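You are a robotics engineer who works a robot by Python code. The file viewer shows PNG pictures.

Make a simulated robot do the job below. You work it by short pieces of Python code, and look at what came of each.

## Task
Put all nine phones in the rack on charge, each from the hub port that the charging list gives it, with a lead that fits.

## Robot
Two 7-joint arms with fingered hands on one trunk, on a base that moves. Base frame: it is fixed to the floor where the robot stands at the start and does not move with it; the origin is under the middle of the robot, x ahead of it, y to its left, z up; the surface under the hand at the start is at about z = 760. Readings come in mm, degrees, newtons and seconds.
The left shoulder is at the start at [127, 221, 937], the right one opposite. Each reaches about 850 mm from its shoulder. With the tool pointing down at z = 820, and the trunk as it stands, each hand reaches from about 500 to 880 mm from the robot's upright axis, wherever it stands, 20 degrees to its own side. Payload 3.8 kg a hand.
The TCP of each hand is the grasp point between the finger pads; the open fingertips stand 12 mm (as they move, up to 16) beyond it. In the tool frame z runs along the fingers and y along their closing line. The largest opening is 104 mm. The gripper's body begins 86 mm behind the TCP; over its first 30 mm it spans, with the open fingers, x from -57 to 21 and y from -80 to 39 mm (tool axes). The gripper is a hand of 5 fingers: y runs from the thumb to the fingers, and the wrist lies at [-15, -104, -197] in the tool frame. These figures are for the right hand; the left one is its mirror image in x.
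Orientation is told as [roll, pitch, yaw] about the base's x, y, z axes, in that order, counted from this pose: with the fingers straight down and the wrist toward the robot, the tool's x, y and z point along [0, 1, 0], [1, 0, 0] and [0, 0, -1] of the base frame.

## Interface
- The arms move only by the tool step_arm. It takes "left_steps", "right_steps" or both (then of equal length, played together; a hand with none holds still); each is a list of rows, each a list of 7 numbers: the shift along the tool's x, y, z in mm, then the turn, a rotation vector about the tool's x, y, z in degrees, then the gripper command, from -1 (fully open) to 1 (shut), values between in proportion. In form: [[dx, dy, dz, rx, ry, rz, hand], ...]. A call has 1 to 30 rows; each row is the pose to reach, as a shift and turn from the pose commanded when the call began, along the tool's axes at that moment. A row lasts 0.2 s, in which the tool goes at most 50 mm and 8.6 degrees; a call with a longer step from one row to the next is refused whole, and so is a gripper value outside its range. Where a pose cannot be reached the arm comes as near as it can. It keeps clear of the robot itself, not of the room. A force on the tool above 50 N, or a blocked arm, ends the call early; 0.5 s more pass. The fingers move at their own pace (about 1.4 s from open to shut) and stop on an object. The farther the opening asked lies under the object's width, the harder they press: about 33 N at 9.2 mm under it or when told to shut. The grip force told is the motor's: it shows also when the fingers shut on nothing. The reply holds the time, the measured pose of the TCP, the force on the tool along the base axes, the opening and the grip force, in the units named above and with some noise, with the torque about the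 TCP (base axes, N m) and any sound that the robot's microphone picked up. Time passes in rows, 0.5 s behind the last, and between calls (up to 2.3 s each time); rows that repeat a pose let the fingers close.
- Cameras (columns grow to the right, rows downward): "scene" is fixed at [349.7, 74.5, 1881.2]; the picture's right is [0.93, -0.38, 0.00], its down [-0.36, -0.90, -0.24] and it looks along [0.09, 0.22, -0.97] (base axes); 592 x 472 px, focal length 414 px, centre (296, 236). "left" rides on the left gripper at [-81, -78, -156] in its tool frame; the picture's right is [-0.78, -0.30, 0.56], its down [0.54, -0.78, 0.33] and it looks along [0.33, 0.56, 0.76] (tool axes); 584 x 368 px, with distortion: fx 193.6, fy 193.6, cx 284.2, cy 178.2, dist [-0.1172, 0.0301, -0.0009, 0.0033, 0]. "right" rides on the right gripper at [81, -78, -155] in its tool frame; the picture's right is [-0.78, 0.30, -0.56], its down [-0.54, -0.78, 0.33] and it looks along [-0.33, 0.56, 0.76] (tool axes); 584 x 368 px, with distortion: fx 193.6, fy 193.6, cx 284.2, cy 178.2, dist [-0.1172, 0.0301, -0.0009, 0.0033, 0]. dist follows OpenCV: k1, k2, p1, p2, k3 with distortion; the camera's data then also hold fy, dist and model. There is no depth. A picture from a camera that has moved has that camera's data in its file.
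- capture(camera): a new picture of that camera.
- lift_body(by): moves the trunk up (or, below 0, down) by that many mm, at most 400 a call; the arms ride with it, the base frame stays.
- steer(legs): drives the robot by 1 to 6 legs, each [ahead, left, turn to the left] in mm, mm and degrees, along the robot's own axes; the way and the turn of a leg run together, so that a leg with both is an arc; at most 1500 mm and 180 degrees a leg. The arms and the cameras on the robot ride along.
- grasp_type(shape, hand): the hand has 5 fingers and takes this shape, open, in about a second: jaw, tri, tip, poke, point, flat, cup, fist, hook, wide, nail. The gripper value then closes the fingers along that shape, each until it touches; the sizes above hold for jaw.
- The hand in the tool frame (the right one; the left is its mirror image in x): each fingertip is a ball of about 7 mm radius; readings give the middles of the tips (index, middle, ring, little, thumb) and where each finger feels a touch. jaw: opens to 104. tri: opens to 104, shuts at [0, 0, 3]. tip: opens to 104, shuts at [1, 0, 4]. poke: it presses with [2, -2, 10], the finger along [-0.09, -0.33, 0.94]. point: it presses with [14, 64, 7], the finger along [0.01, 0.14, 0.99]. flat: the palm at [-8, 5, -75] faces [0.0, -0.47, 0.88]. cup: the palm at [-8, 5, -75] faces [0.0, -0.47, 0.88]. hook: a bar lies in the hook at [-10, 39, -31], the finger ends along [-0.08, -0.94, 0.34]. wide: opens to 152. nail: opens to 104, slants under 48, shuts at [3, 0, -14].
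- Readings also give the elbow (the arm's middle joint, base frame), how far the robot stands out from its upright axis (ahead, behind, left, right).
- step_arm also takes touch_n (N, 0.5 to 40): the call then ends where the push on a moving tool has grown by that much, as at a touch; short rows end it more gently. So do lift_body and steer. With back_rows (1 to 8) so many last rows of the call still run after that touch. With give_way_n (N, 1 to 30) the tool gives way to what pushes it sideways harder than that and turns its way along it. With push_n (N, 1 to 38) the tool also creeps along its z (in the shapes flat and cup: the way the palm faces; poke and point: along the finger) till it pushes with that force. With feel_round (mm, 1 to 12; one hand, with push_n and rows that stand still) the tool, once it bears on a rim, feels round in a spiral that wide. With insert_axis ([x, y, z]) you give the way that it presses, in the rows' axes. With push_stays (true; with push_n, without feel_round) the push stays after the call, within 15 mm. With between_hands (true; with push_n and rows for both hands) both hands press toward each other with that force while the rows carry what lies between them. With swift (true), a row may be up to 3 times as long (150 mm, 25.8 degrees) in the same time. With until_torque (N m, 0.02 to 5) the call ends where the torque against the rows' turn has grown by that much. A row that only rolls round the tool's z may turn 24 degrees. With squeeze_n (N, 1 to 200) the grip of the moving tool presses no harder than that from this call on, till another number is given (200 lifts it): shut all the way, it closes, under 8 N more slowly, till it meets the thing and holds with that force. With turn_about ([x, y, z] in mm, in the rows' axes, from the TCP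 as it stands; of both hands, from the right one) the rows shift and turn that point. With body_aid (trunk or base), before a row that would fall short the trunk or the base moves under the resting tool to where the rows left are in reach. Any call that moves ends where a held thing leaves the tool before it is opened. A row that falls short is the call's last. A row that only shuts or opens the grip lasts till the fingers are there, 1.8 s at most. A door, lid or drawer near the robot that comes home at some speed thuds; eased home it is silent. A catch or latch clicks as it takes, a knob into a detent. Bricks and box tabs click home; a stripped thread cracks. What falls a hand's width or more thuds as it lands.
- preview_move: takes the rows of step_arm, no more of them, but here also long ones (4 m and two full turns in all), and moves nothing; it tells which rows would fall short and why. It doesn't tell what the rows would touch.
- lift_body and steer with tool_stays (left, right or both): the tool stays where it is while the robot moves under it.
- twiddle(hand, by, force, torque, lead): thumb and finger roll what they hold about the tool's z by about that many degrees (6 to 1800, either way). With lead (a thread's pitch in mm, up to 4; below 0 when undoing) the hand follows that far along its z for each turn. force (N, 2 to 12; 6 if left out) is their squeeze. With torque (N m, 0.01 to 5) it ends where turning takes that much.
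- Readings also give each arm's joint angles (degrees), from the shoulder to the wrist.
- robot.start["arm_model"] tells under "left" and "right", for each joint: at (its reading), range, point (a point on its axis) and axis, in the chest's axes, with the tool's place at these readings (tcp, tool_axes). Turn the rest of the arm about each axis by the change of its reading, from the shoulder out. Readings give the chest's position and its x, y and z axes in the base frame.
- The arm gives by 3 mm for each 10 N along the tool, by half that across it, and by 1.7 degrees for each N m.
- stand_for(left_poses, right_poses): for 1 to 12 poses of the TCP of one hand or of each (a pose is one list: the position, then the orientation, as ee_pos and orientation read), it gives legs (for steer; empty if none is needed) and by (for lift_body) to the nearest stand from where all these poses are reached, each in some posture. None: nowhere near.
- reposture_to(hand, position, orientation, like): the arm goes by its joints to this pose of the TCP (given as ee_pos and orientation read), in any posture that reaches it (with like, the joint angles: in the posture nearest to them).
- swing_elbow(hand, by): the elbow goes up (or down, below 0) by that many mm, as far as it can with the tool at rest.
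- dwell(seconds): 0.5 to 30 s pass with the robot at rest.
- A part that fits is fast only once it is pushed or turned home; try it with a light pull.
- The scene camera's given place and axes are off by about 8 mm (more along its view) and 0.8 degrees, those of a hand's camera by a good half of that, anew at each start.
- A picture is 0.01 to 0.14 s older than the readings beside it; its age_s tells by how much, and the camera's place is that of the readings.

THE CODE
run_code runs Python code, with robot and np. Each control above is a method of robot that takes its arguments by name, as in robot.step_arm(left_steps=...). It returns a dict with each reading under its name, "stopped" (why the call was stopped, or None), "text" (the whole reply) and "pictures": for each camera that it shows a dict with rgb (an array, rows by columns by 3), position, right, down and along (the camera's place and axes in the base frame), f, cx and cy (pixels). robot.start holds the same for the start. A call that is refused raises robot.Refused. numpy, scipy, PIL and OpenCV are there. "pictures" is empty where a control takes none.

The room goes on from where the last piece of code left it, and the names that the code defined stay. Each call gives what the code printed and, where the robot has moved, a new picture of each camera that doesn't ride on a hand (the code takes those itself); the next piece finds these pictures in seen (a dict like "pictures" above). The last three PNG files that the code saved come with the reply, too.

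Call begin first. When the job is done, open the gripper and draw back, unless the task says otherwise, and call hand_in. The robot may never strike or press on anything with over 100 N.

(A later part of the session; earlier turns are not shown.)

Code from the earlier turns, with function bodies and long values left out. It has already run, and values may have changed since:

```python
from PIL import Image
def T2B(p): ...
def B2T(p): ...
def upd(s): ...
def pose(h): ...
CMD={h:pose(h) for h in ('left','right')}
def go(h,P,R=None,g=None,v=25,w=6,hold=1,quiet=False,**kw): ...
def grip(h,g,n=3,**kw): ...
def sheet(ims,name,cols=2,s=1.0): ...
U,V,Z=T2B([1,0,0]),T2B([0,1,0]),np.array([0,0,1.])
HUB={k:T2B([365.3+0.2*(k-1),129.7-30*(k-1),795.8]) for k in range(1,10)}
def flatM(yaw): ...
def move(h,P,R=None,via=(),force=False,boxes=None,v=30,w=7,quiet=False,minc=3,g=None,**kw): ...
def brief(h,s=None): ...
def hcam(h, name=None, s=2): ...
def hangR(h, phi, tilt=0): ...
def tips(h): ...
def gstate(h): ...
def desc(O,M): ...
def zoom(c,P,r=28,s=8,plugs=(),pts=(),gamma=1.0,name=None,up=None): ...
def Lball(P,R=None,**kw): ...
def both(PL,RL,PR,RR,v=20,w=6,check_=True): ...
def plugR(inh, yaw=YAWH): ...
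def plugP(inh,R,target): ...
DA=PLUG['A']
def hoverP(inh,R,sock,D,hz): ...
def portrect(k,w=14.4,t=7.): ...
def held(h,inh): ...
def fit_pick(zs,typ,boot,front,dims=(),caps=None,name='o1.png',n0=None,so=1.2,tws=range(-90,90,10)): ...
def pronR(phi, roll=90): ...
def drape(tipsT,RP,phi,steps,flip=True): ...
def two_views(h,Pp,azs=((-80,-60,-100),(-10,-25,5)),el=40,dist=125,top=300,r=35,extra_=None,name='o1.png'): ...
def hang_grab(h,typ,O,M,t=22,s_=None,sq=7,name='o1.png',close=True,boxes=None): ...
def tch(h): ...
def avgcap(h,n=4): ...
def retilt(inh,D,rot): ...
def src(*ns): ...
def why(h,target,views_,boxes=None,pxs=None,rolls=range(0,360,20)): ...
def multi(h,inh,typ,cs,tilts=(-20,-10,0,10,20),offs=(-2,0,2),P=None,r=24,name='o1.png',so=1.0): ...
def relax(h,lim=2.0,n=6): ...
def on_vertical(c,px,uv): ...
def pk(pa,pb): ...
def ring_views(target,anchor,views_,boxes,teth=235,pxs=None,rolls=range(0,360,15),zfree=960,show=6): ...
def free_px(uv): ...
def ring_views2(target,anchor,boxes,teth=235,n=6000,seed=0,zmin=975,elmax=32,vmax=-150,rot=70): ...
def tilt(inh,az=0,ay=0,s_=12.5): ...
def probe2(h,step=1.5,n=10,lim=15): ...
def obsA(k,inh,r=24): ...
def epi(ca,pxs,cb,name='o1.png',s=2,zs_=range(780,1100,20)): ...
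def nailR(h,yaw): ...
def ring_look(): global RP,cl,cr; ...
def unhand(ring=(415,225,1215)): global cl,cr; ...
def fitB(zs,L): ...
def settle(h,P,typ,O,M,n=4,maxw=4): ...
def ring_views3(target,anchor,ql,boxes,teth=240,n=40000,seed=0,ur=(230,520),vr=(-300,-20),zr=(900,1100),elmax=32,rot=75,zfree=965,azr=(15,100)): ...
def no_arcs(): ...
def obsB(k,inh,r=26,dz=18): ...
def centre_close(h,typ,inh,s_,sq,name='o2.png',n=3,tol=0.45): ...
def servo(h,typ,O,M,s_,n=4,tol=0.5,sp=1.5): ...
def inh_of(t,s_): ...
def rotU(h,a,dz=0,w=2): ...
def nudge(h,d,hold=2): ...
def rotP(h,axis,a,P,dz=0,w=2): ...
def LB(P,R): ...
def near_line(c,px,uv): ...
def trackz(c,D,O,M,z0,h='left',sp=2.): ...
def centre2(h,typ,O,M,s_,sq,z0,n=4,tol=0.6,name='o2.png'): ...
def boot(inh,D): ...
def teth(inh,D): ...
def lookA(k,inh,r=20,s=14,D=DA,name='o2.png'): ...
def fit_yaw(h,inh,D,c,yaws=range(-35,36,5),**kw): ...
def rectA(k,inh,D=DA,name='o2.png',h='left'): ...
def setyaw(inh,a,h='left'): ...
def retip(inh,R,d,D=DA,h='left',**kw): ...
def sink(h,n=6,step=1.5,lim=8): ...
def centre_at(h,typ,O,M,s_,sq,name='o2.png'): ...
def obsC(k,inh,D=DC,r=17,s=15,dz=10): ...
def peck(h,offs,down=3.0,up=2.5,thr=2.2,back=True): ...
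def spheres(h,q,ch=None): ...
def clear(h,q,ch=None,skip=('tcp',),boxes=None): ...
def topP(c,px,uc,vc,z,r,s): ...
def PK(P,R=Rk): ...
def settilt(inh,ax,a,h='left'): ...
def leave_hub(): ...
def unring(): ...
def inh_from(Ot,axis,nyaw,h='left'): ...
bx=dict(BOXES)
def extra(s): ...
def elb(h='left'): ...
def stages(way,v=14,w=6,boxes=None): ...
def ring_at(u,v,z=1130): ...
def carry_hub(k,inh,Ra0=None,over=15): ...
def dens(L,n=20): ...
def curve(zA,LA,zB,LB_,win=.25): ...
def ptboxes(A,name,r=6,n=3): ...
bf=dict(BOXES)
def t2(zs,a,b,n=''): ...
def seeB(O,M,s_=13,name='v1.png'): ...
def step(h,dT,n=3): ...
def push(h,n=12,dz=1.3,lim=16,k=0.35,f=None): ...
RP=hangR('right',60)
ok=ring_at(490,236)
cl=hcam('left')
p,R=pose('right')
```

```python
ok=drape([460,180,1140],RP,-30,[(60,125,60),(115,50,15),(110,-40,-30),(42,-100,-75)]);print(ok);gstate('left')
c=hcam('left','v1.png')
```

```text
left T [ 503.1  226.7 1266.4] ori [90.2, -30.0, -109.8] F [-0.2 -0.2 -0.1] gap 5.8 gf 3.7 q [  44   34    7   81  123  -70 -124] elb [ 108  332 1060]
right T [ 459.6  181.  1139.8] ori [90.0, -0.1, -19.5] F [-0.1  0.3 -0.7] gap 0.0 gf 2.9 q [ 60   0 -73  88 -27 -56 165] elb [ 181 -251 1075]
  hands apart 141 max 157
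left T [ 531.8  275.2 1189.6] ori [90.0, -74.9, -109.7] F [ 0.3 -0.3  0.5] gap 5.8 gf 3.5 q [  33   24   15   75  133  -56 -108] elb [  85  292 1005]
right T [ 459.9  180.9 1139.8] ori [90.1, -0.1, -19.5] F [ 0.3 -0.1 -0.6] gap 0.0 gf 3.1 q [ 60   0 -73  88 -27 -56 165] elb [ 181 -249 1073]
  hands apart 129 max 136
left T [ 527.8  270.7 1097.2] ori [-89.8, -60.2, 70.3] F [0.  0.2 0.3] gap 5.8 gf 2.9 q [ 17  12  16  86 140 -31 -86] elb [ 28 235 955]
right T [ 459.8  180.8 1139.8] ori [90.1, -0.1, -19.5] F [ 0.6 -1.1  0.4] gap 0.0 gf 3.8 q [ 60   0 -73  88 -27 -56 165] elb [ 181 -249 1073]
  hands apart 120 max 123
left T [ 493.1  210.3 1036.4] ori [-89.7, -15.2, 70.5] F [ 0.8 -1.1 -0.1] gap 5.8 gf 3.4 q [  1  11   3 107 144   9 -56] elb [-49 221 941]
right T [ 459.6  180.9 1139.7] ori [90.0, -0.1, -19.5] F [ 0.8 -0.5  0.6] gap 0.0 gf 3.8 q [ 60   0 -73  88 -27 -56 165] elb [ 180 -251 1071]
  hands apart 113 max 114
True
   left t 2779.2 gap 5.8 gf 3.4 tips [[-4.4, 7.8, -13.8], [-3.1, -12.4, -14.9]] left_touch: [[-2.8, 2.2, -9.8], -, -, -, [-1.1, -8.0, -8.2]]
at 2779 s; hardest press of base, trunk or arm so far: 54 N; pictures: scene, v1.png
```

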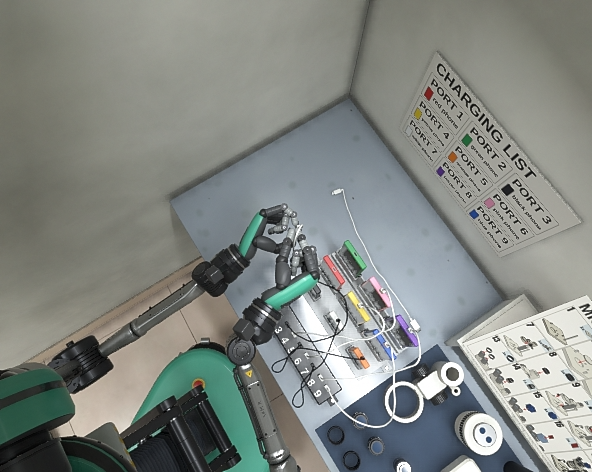

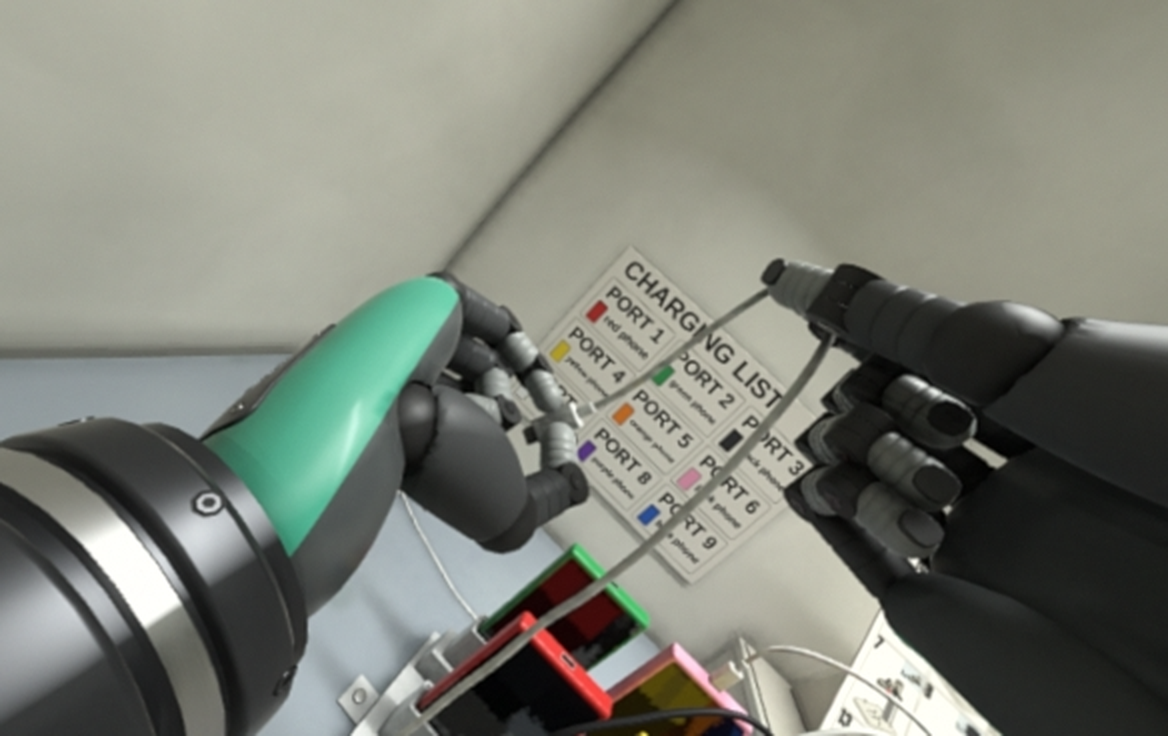

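```python
unhand()
zs=two_views('left',T2B([399,208,927]),extra_={k:bx[k] for k in('arc3','arc4')},name='v1.png')
```

```text
right T [ 427.9  171.8 1213.8] ori [90.0, -0.1, -19.5] F [-0.2  0.9 -0.8] gap 0.0 gf 2.4 q [ 60   0 -66  98 -20 -64 152] elb [ 181 -250 1077]
left T [370.3 320.9 989.5] ori [-25.0, 0.1, -9.3] F [-0.1 -0.3 -0.2] gap 26.9 gf 0.1 q [ 15  53  10  93  86 -82 -11] elb [  -6  403 1063]
right T [ 416.1  222.8 1215.5] ori [90.1, -0.1, -19.5] F [-0.2 -0.1 -0.2] gap 0.0 gf 2.2 q [ 72  -6 -76  90 -17 -68 164] elb [ 200 -216 1126]
   view (-80, 40, 125, (480, 120))
   view (-10, 40, 125, (390, 160))
at 2801 s; hardest press of base, trunk or arm so far: 54 N; pictures: scene, o2.png, v1.png
```

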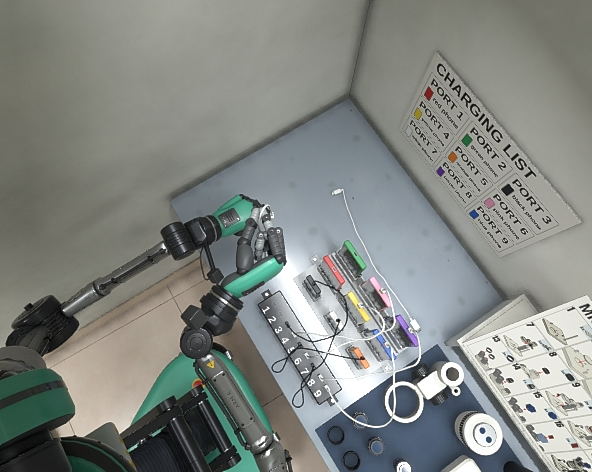

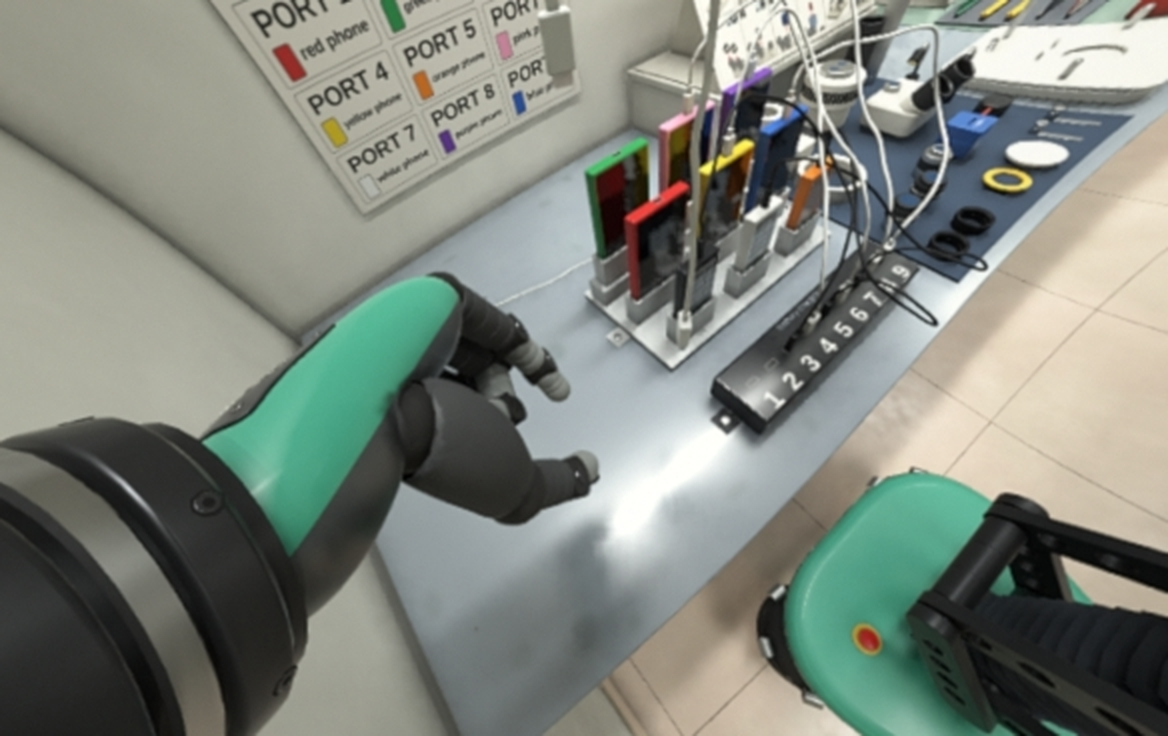

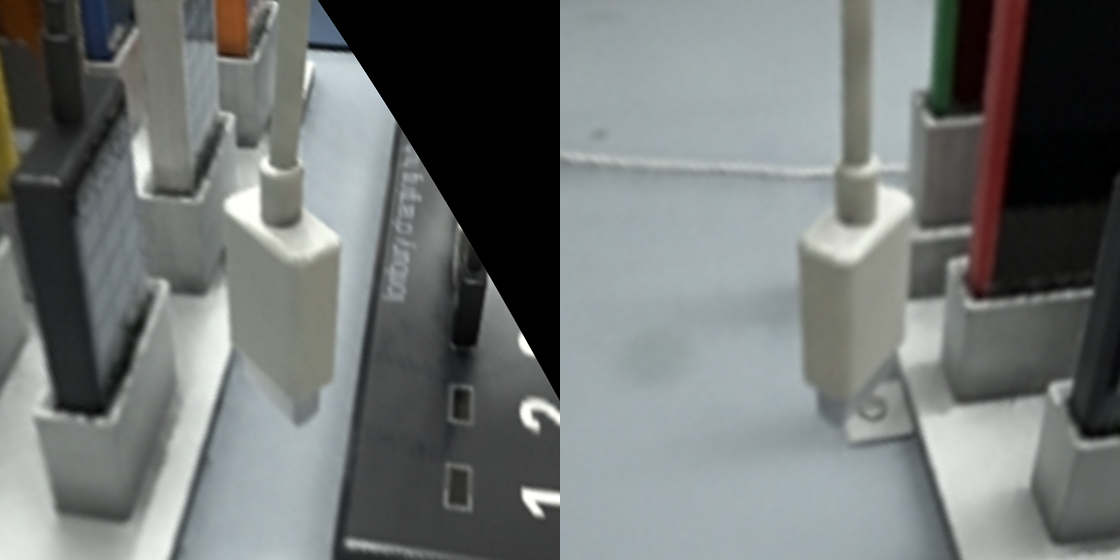

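```python
O,M=fit_pick(zs,'A',[(281,165),(297,168)],[(281,360),(292,365)],name='v1.png');print(B2T(M.T).round(2))
```

```text
length 31.6 model 31.7
  q [4.43, 4.42, 4.39, 4.36]
  track inl 0.63 offs [1.9 2.3] moved 0.0 [ 0.1  0.  -0.1] {}
  plug O [401.5 203.5 908.1] axis [-0.005 -0.005 -1.   ] normal yaw 46.8
[[-0.   -0.   -1.  ]
 [-0.73  0.68  0.  ]
 [ 0.68  0.73 -0.01]]
at 2801 s; hardest press of base, trunk or arm so far: 54 N; pictures: v1.png
```

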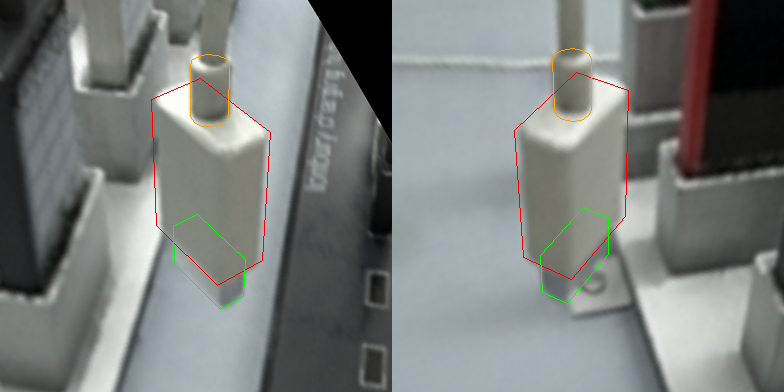

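```python
z0=O[2]
inh=hang_grab('left','A',O,M,t=18,s_=15,close=False,name='v1.png');brief('left')
```

```text
track inl 0.47 offs [0.] moved 2.1 [-0.5 -0.2 -0.1] {}
  inh [ 5.   0.3 17.3] ball along axis 14.9 across 0.5
left T [401.7 205.6 926.5] ori [-18.1, 0.4, 57.1] F [-0.6 -0.3 -0.4] gap 26.9 gf 0.1 q [ 10  12  -3 120  -6 -90  56] elb [ -6 225 943]
at 2806 s; hardest press of base, trunk or arm so far: 54 N; pictures: scene, v1.png
```

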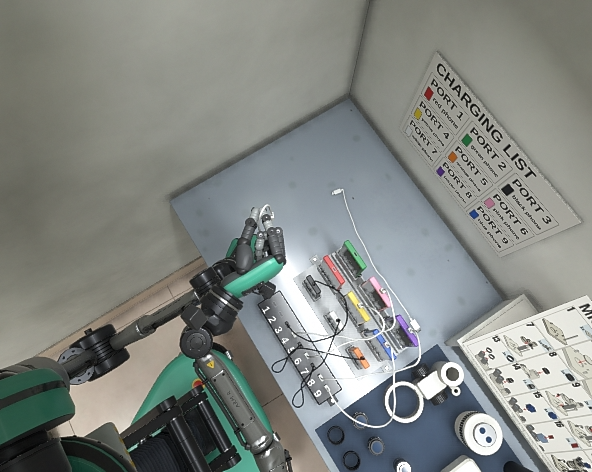

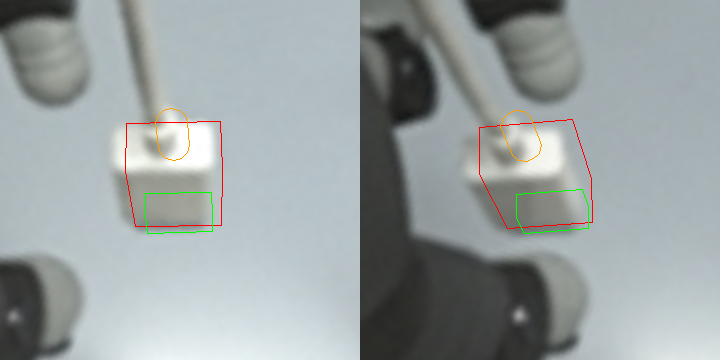

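```python
O,M=held('left',inh);O=O+M[:,1]*2.0-M[:,2]*0.7
c=avgcap('left',3);O,M=trackz(c,DA,O,M,z0);p,R=pose('left');B=np.array([-0.7,-0.3,3.2])
print((M.T@(O-M[:,0]*14.5-(p+R@B))).round(1));desc(O,M)
sheet([zoom(c,O-M[:,0]*14,22,12,[(DA,O,M)],[p+R@B],up=R[:,1],gamma=.8),zoom(c,O-M[:,0]*14,22,12,up=R[:,1],gamma=1.2)],'v1.png')
```

```text
[ 0.9  3.7 -0.4]
  plug O [400.2 206.3 908.1] axis [ 0.03  -0.015 -0.999] normal yaw 47.1
at 2806 s; hardest press of base, trunk or arm so far: 54 N; pictures: v1.png
```

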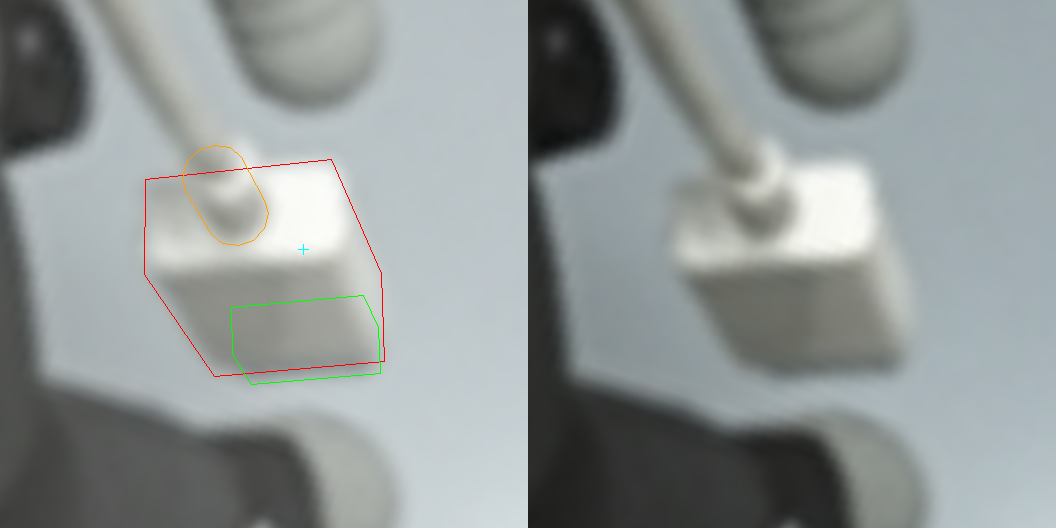

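```python
n=flatM(47.1)[:,0];M=np.array([-Z,np.cross(n,-Z),n]).T;O=O+M[:,1]*0.0
inh=centre_at('left','A',O,M,14.5,11,name='v1.png')
```

```text
off [ 1.   3.2 -0.2]
   left t 2810.7 gap 2.5 gf 10.6 tips [[-3.5, 8.1, 5.3], [-1.3, -10.0, 2.5]] left_touch: [[-2.5, 4.3, 3.5], -, -, -, [-2.2, -3.9, 2.8]]
  along 12.7 across -0.3
at 2811 s; hardest press of base, trunk or arm so far: 54 N; pictures: scene, v1.png
```

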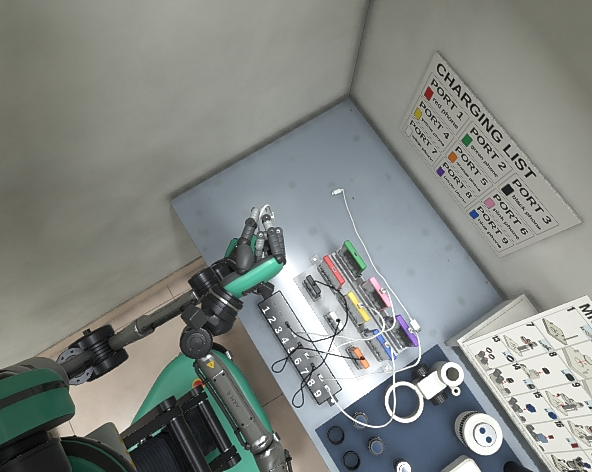

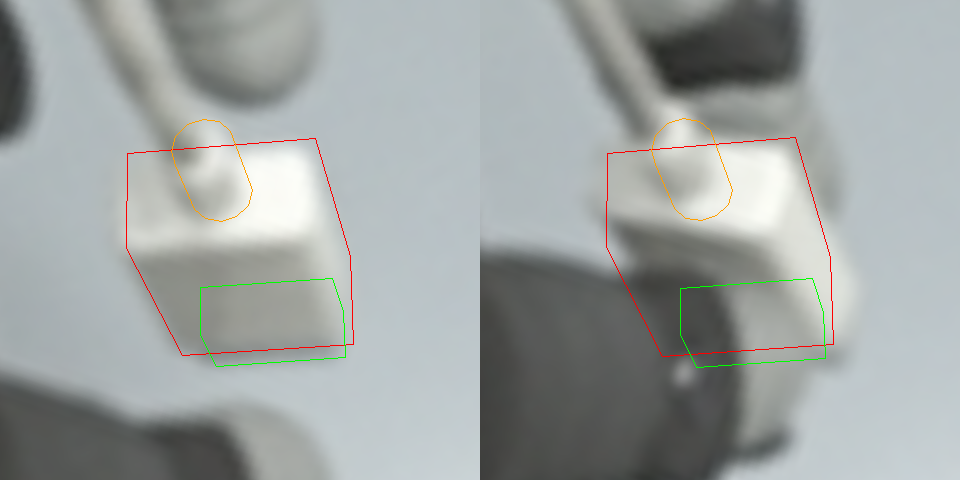

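```python
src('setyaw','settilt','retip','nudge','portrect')
def carry2(k,inh,yaws=(35,20,0)):
    RA=plugR(inh);v=B2T(HUB[k])[1]
    seq=[([390,200,915],plugR(inh,yaws[0]),[400,140,1192],hangR('right',68)),([375,v+80,910],plugR(inh,yaws[1]),[385,v+10,1185],hangR('right',78)),([365,v+50,895],plugR(inh,yaws[2]),[368,v-20,1160],hangR('right',85)),([365,v+10,855],RA,[362,v-65,1115],hangR('right',85)),([365,v,824],RA,[362,v-75,1082],hangR('right',85))]
    for P,R,Pr,Rr in seq:
        if both(plugP(inh,R,T2B(P)),R,T2B(Pr),Rr,v=10) is None: return False
        t=tips('left');print('   tether',teth(inh,DA),'skew',round(t[1,0]-t[0,0],1))
    return True
print(teth(inh,DA));ok=carry2(2,inh);print(ok)
if ok: c=rectA(2,inh,name='v1.png')
```

```text
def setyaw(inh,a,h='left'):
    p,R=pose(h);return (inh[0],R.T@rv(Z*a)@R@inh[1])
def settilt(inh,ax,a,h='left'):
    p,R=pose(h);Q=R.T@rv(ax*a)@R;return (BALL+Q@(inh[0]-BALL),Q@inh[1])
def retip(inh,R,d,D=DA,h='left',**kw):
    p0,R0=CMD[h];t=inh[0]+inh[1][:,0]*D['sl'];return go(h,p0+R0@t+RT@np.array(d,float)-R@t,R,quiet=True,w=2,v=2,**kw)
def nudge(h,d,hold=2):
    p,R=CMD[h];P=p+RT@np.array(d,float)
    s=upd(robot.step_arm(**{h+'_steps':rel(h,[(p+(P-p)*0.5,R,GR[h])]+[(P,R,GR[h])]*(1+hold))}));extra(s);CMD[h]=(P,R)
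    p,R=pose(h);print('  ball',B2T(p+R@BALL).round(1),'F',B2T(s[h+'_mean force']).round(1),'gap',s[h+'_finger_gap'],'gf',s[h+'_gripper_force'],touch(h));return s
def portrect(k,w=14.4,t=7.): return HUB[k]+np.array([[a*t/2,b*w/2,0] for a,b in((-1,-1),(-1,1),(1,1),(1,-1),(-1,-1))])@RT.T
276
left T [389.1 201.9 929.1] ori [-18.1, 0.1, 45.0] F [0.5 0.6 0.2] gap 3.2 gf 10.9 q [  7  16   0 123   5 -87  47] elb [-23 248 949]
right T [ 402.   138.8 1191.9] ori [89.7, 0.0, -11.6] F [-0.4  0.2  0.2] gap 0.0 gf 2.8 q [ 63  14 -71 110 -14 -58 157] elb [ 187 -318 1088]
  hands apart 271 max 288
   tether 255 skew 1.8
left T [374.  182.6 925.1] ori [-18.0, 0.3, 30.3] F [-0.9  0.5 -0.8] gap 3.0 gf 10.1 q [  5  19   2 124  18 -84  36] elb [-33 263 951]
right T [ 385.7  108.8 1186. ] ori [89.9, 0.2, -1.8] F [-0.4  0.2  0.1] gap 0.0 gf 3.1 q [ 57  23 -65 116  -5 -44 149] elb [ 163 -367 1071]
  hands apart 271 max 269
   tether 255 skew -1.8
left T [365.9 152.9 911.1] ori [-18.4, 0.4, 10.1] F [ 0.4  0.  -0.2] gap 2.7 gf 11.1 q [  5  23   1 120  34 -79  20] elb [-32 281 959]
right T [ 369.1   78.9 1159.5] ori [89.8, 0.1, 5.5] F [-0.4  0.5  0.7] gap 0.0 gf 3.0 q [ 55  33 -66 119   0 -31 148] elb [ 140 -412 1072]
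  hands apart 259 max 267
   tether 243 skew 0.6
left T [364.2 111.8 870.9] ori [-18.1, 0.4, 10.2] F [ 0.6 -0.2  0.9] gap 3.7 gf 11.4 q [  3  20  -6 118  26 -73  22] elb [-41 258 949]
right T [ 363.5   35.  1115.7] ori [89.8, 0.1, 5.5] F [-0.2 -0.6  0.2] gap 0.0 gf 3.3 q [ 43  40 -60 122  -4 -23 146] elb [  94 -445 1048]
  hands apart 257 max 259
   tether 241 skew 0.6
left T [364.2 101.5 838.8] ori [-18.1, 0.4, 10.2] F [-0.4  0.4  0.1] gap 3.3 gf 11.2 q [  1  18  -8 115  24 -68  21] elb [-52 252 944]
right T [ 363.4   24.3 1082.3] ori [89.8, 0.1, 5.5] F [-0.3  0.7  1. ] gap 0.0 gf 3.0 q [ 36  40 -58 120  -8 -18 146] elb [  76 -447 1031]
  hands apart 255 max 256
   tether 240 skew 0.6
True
at 2820 s; hardest press of base, trunk or arm so far: 54 N; pictures: scene, v1.png
```

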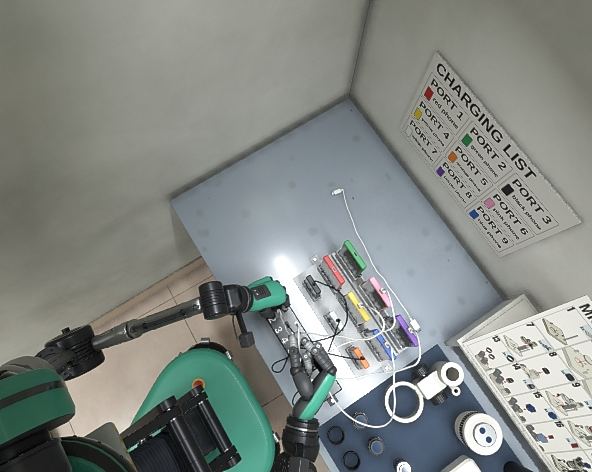

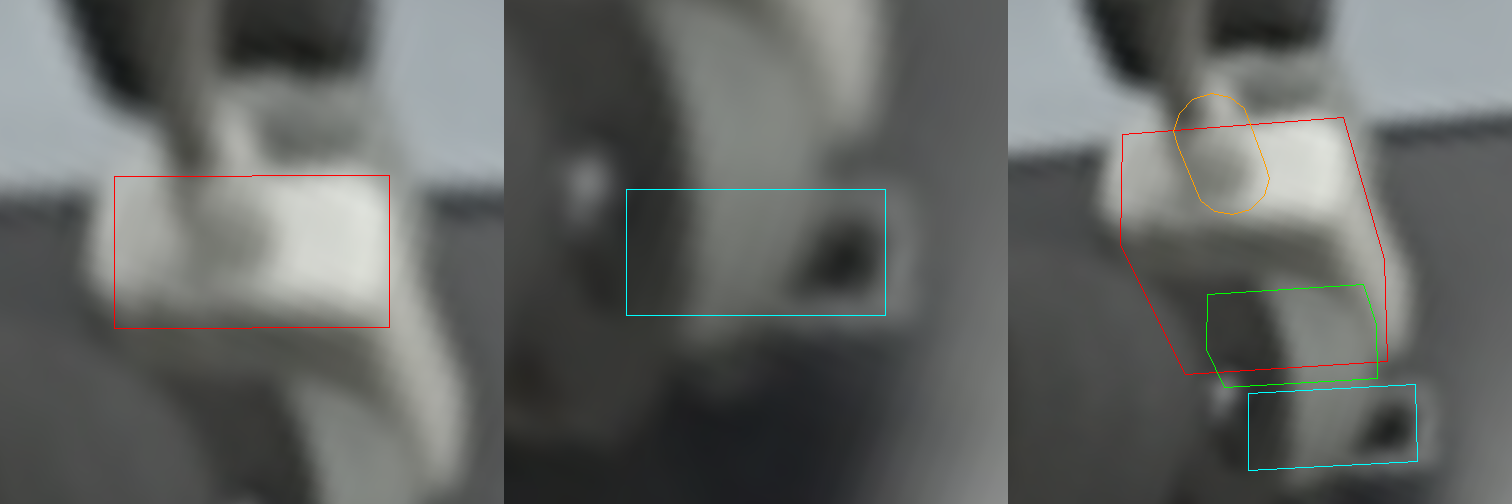

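```python
inh0=inh
inh=settilt(setyaw(inh0,-7),U,-6)
c=rectA(2,inh,name='v1.png');c2=avgcap('right',4);O,M=held('left',inh)
sheet([zoom(c2,O-M[:,0]*8,28,10,[(DA,O,M)],[portrect(2)],gamma=.8),zoom(c2,O-M[:,0]*8,28,10,gamma=.8)],'v2.png')
```

```text
at 2824 s; hardest press of base, trunk or arm so far: 54 N; pictures: v1.png, v2.png
```

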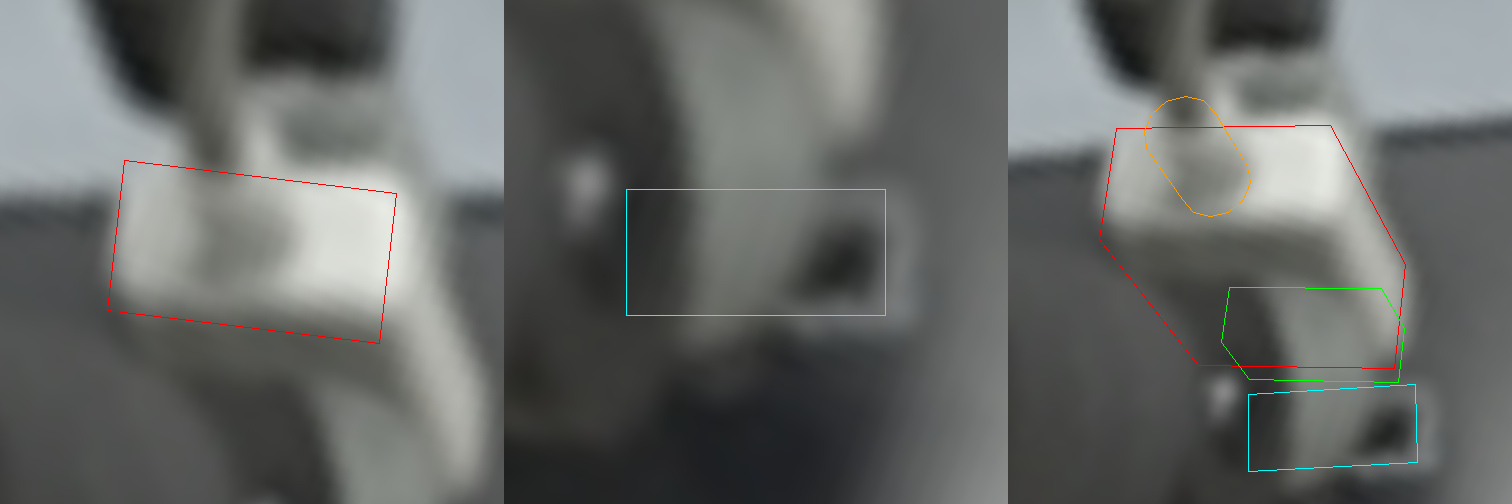

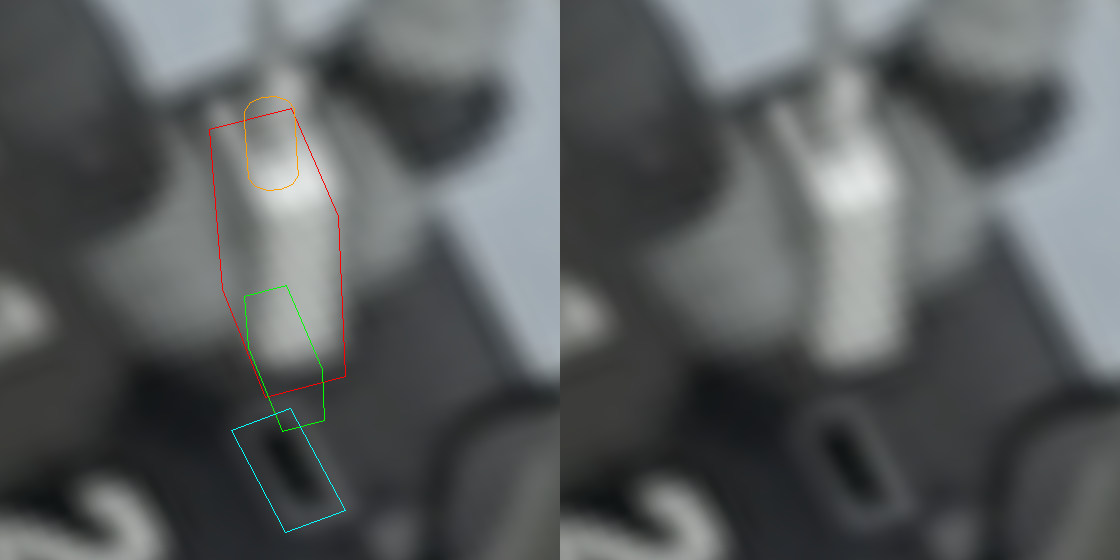

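```python
inh=(inh[0]-inh[1][:,0]*2.5,inh[1]);inh=setyaw(inh,1.0)
RA=plugR(inh);S=HUB[2]-V*0.8
go('left',hoverP(inh,RA,S,DA,4),RA,v=2,w=2)
c=rectA(2,inh,name='v1.png');c2=avgcap('right',4);O,M=held('left',inh)
sheet([zoom(c2,O-M[:,0]*8,28,10,[(DA,O,M)],[portrect(2)],gamma=.8),zoom(c2,O-M[:,0]*8,28,10,gamma=.6)],'v2.png');print(B2T(O+M[:,0]*DA['sl']).round(1),B2T(HUB[2]).round(1))
```

```text
left T [365.8 101.1 821.9] ori [-12.1, 0.5, 16.0] F [ 0.1 -0.7  0.2] gap 3.3 gf 11.6 q [  1  15 -12 114  10 -70  27] elb [-51 238 938]
[366.   99.6 800.7] [365.5  99.7 795.8]
at 2830 s; hardest press of base, trunk or arm so far: 54 N; pictures: scene, v1.png, v2.png
```

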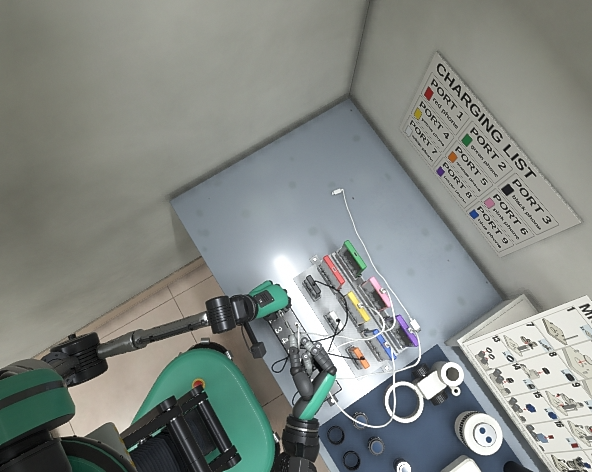

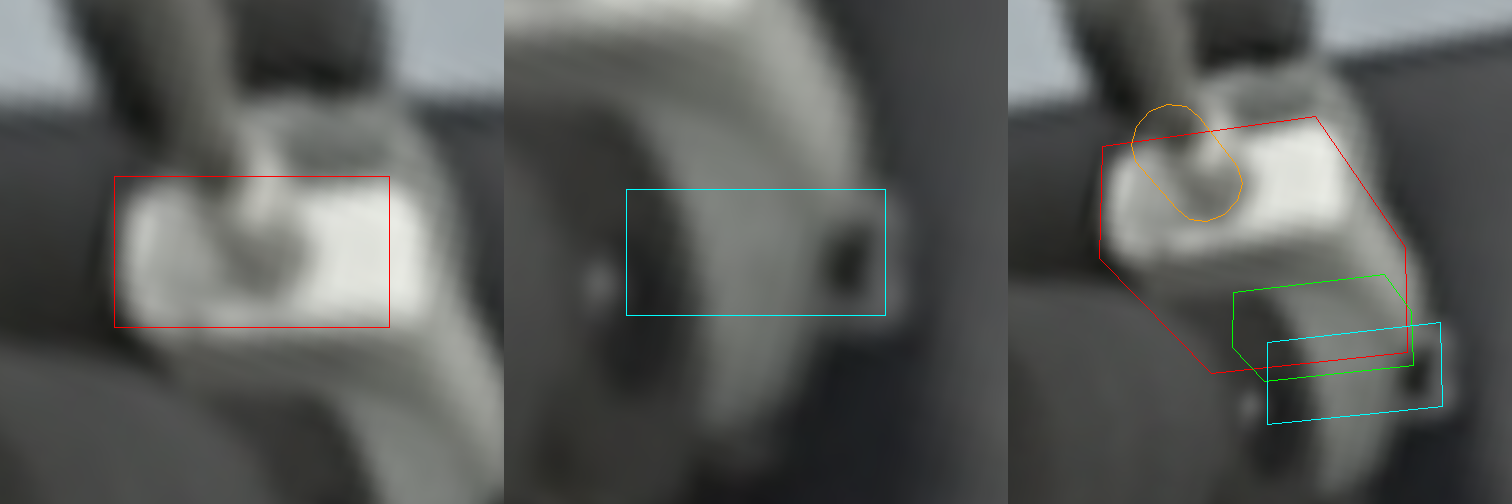

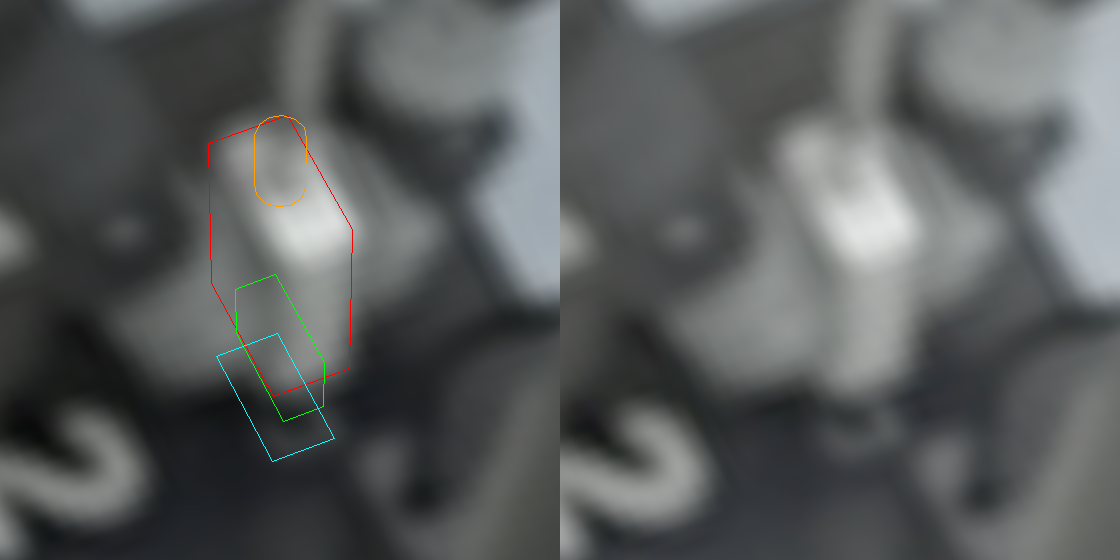

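```python
go('left',CMD['left'][0]+T2B([-0.5,0,-1.5]),v=1,quiet=True)
s=go('left',CMD['left'][0]-Z*9,v=0.8,touch_n=3);O,M=held('left',inh);print('tip',B2T(O+M[:,0]*DA['sl']).round(1));gstate('left')
```

```text
>> stopped in row 9 (left hand): touch
left T [365.5 101.2 815.6] ori [-12.1, 0.5, 16.0] F [0.9 0.3 1.3] gap 3.1 gf 11.0 q [  1  15 -12 113  10 -68  27] elb [-53 236 942]
tip [365.7  99.6 794.4]
   left t 2835.4 gap 3.1 gf 11.0 tips [[-1.7, 8.1, 3.8], [-1.0, -10.2, 2.5]] left_touch: [[-2.5, 2.8, 4.3], -, -, -, [-2.0, -5.3, 2.5]]
at 2835 s; hardest press of base, trunk or arm so far: 54 N; pictures: scene
```

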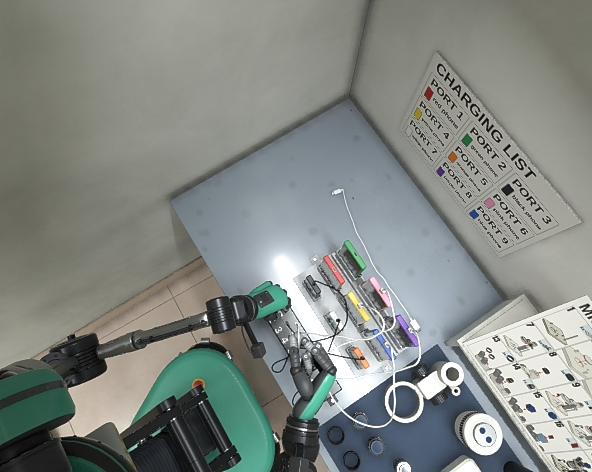

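```python
r=peck('left',[(0,0),(0.8,0),(0,-0.9),(-0.8,0),(0,0.9)],thr=3.0);print(r)
c=rectA(2,inh,name='v1.png')
```

```text
(0, 0) ball [366.  100.  811.9] F [ 2.2 -0.1  4. ] skew 1.4
   (0.8, 0) ball [366.5  99.9 812.3] F [ 1.2 -0.1  3.1] skew 1.4
   (0, -0.9) ball [365.7  98.6 811.3] F [ 2.1 -0.3  3.7] skew 1.4
   (-0.8, 0) ball [364.5 100.  810.5] F [ 2.2 -0.2  3.7] skew 2.8
   (0, 0.9) ball [364.6 100.5 810.6] F [1.2 0.1 3.6] skew 1.1
   (0.8, 0) ball [366.7 100.  813. ] F [-0.7  1.1  5.7] skew 0.8
False
at 2853 s; hardest press of base, trunk or arm so far: 54 N; pictures: scene, v1.png
```

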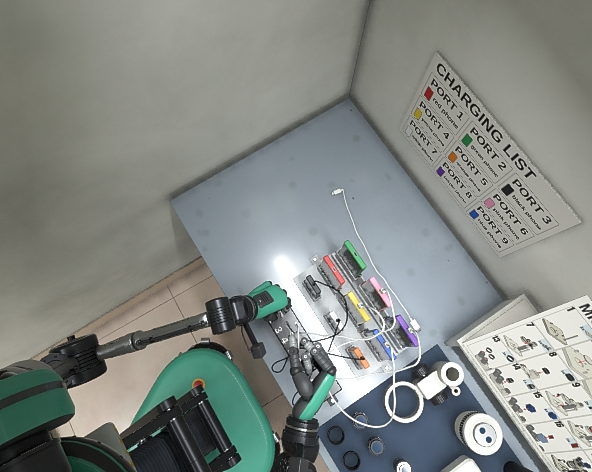

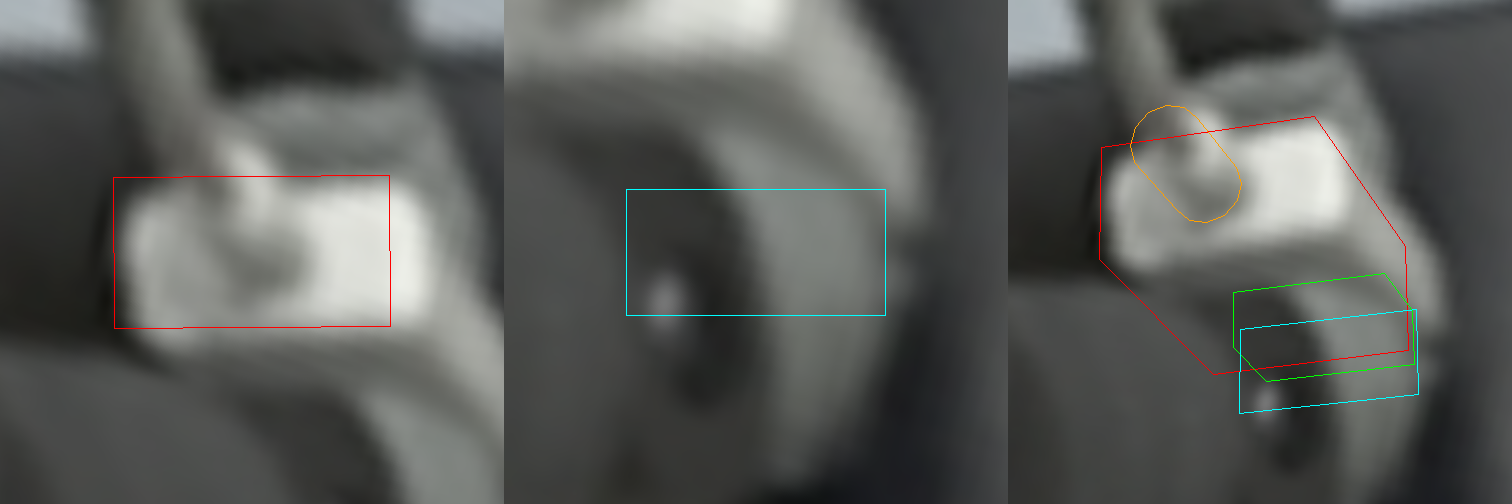

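```python
go('left',CMD['left'][0]+Z*8,v=2,quiet=True);upd(robot.dwell(seconds=1))
c=avgcap('left',4);c2=avgcap('right',4)
inh2=multi('left',inh,'A',[c,c2],tilts=(-8,-4,0,4,8),offs=(-1.5,0),name='v2.png')
c=rectA(2,inh2,name='v1.png');O,M=held('left',inh2);print(B2T(O+M[:,0]*DA['sl']).round(1))
```

```text
q 5.45 4 -1.5 O [365.6  97.6 810. ] axis [ 0.018  0.04  -0.999] nyaw 15.3
  q 5.45 -4 0 O [365.5  97.5 810.3] axis [ 0.021  0.037 -0.999] nyaw 15.5
  q 5.44 0 0 O [365.5  97.5 810.3] axis [ 0.021  0.039 -0.999] nyaw 15.6
  q 5.44 8 -1.5 O [365.6  97.7 810. ] axis [ 0.02   0.042 -0.999] nyaw 15.5
  q 5.44 -4 -1.5 O [365.5  97.5 810.3] axis [ 0.019  0.039 -0.999] nyaw 15.5
[365.7  98.  802. ]
at 2855 s; hardest press of base, trunk or arm so far: 54 N; pictures: scene, v2.png, v1.png
```

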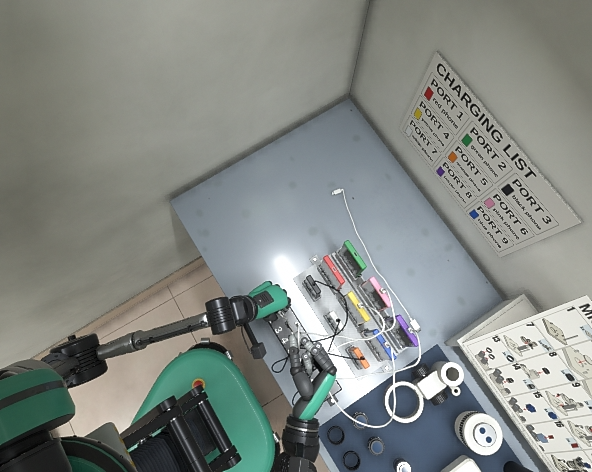

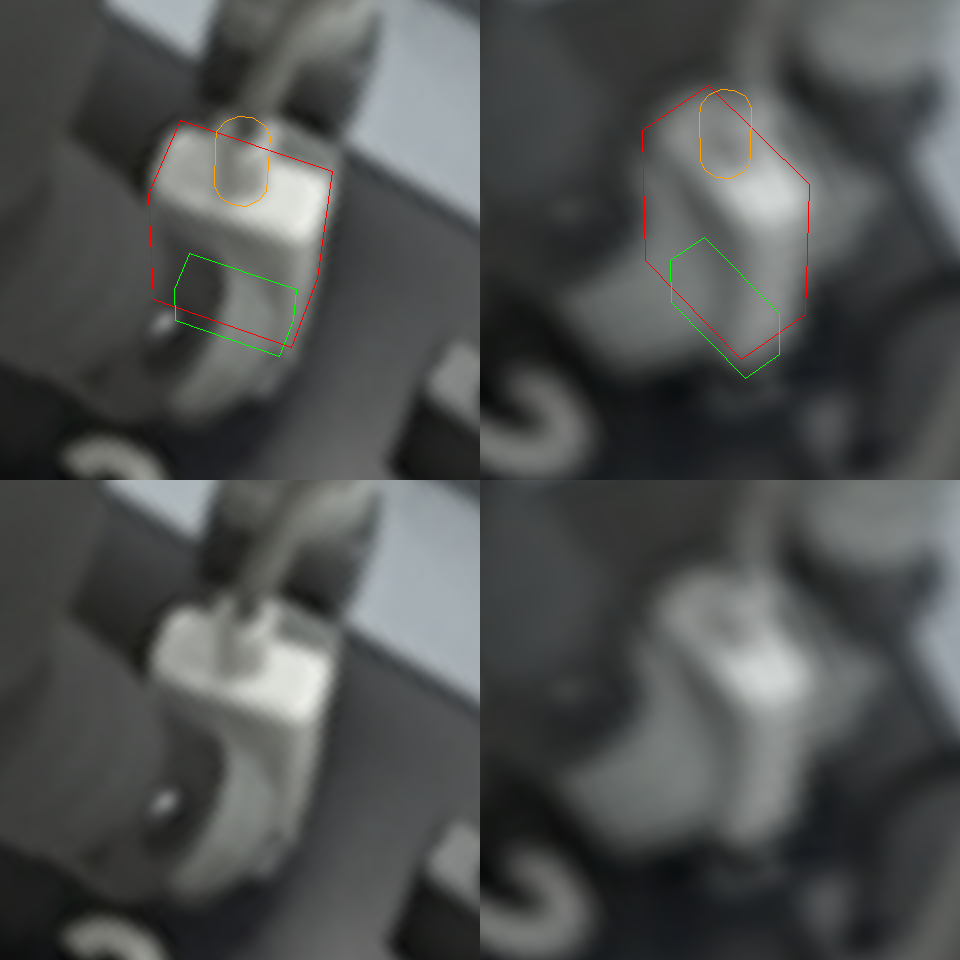

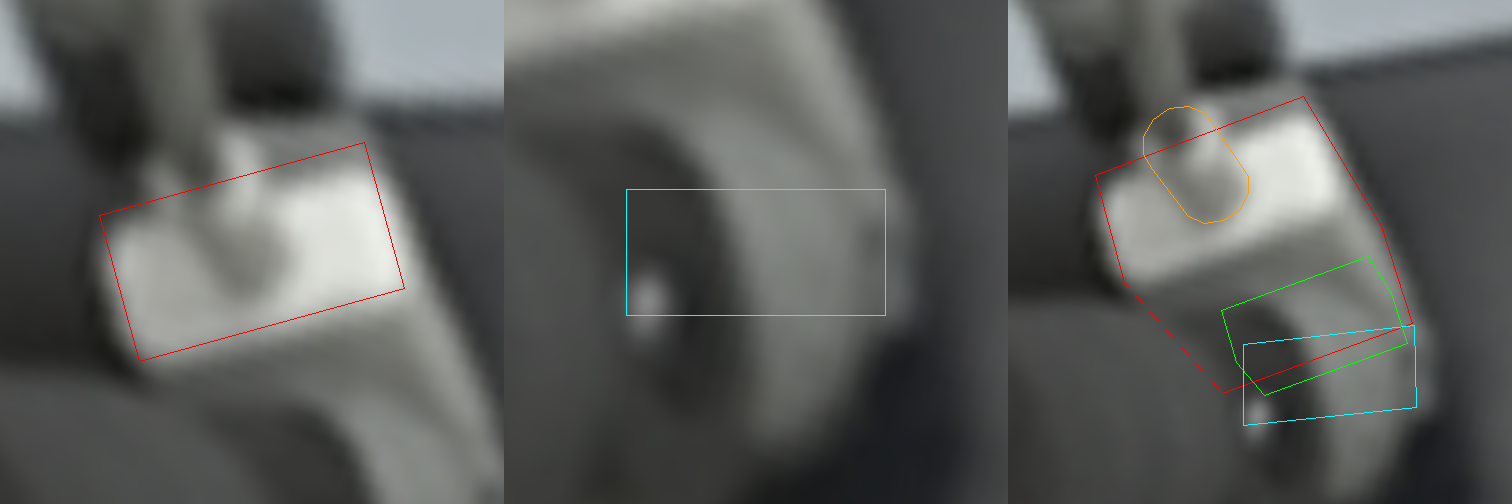

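```python
move('right',T2B([365,30,1078]),hangR('right',52),boxes=bf,v=5,w=3)
grip('left',1.0,2,squeeze_n=15);gstate('left')
RA=plugR(inh2);S=HUB[2]-V*0.9
go('left',hoverP(inh2,RA,S,DA,7),RA,v=2,w=2);upd(robot.dwell(seconds=1.5))
c=avgcap('left',4);c2=avgcap('right',4)
inh3=multi('left',inh2,'A',[c,c2],tilts=(-4,0,4),offs=(-1,0,1),name='v2.png')
c=rectA(2,inh3,name='v1.png');O,M=held('left',inh3);print(B2T(O+M[:,0]*DA['sl']).round(1));gstate('left')
```

```text
right T [ 365.4   29.2 1077.7] ori [89.5, -0.1, -27.2] F [ 0.1  0.8 -0.2] gap 0.0 gf 2.4 q [ 16  15 -54 122 -47 -52 146] elb [  10 -329  949]
   left t 2858.5 gap 3.0 gf 14.9 tips [[-1.2, 7.8, 3.4], [0.0, -9.2, 2.8]] left_touch: [[-0.4, 4.3, 2.9], -, -, -, [0.1, -4.0, 2.8]]
left T [364.1 100.8 820.2] ori [-14.6, 1.6, 2.1] F [ 0.2 -1.2  0.5] gap 3.1 gf 14.3 q [  4  21 -11 110  28 -68  14] elb [-41 265 951]
  q 5.62 0 1 O [362.7  99.5 809.6] axis [-0.025  0.021 -0.999] nyaw -13.4
  q 5.61 4 1 O [362.8  99.5 809.8] axis [-0.019  0.024 -1.   ] nyaw -13.6
  q 5.6 -4 1 O [363.   99.6 809.3] axis [-0.018  0.021 -1.   ] nyaw -13.5
  q 5.31 0 0 O [360.3  98.6 813.7] axis [-0.157  0.008 -0.988] nyaw 22.0
  q 5.27 -4 0 O [360.1  98.2 814.7] axis [-0.147  0.002 -0.989] nyaw 16.3
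[362.5  99.7 801.6]
   left t 2862.0 gap 3.1 gf 15.5 tips [[-1.2, 7.8, 3.4], [0.2, -8.2, 2.5]] left_touch: [[-1.3, 3.9, 3.6], -, -, -, [0.2, -3.9, 2.7]]
at 2863 s; hardest press of base, trunk or arm so far: 54 N; pictures: scene, v2.png, v1.png
```

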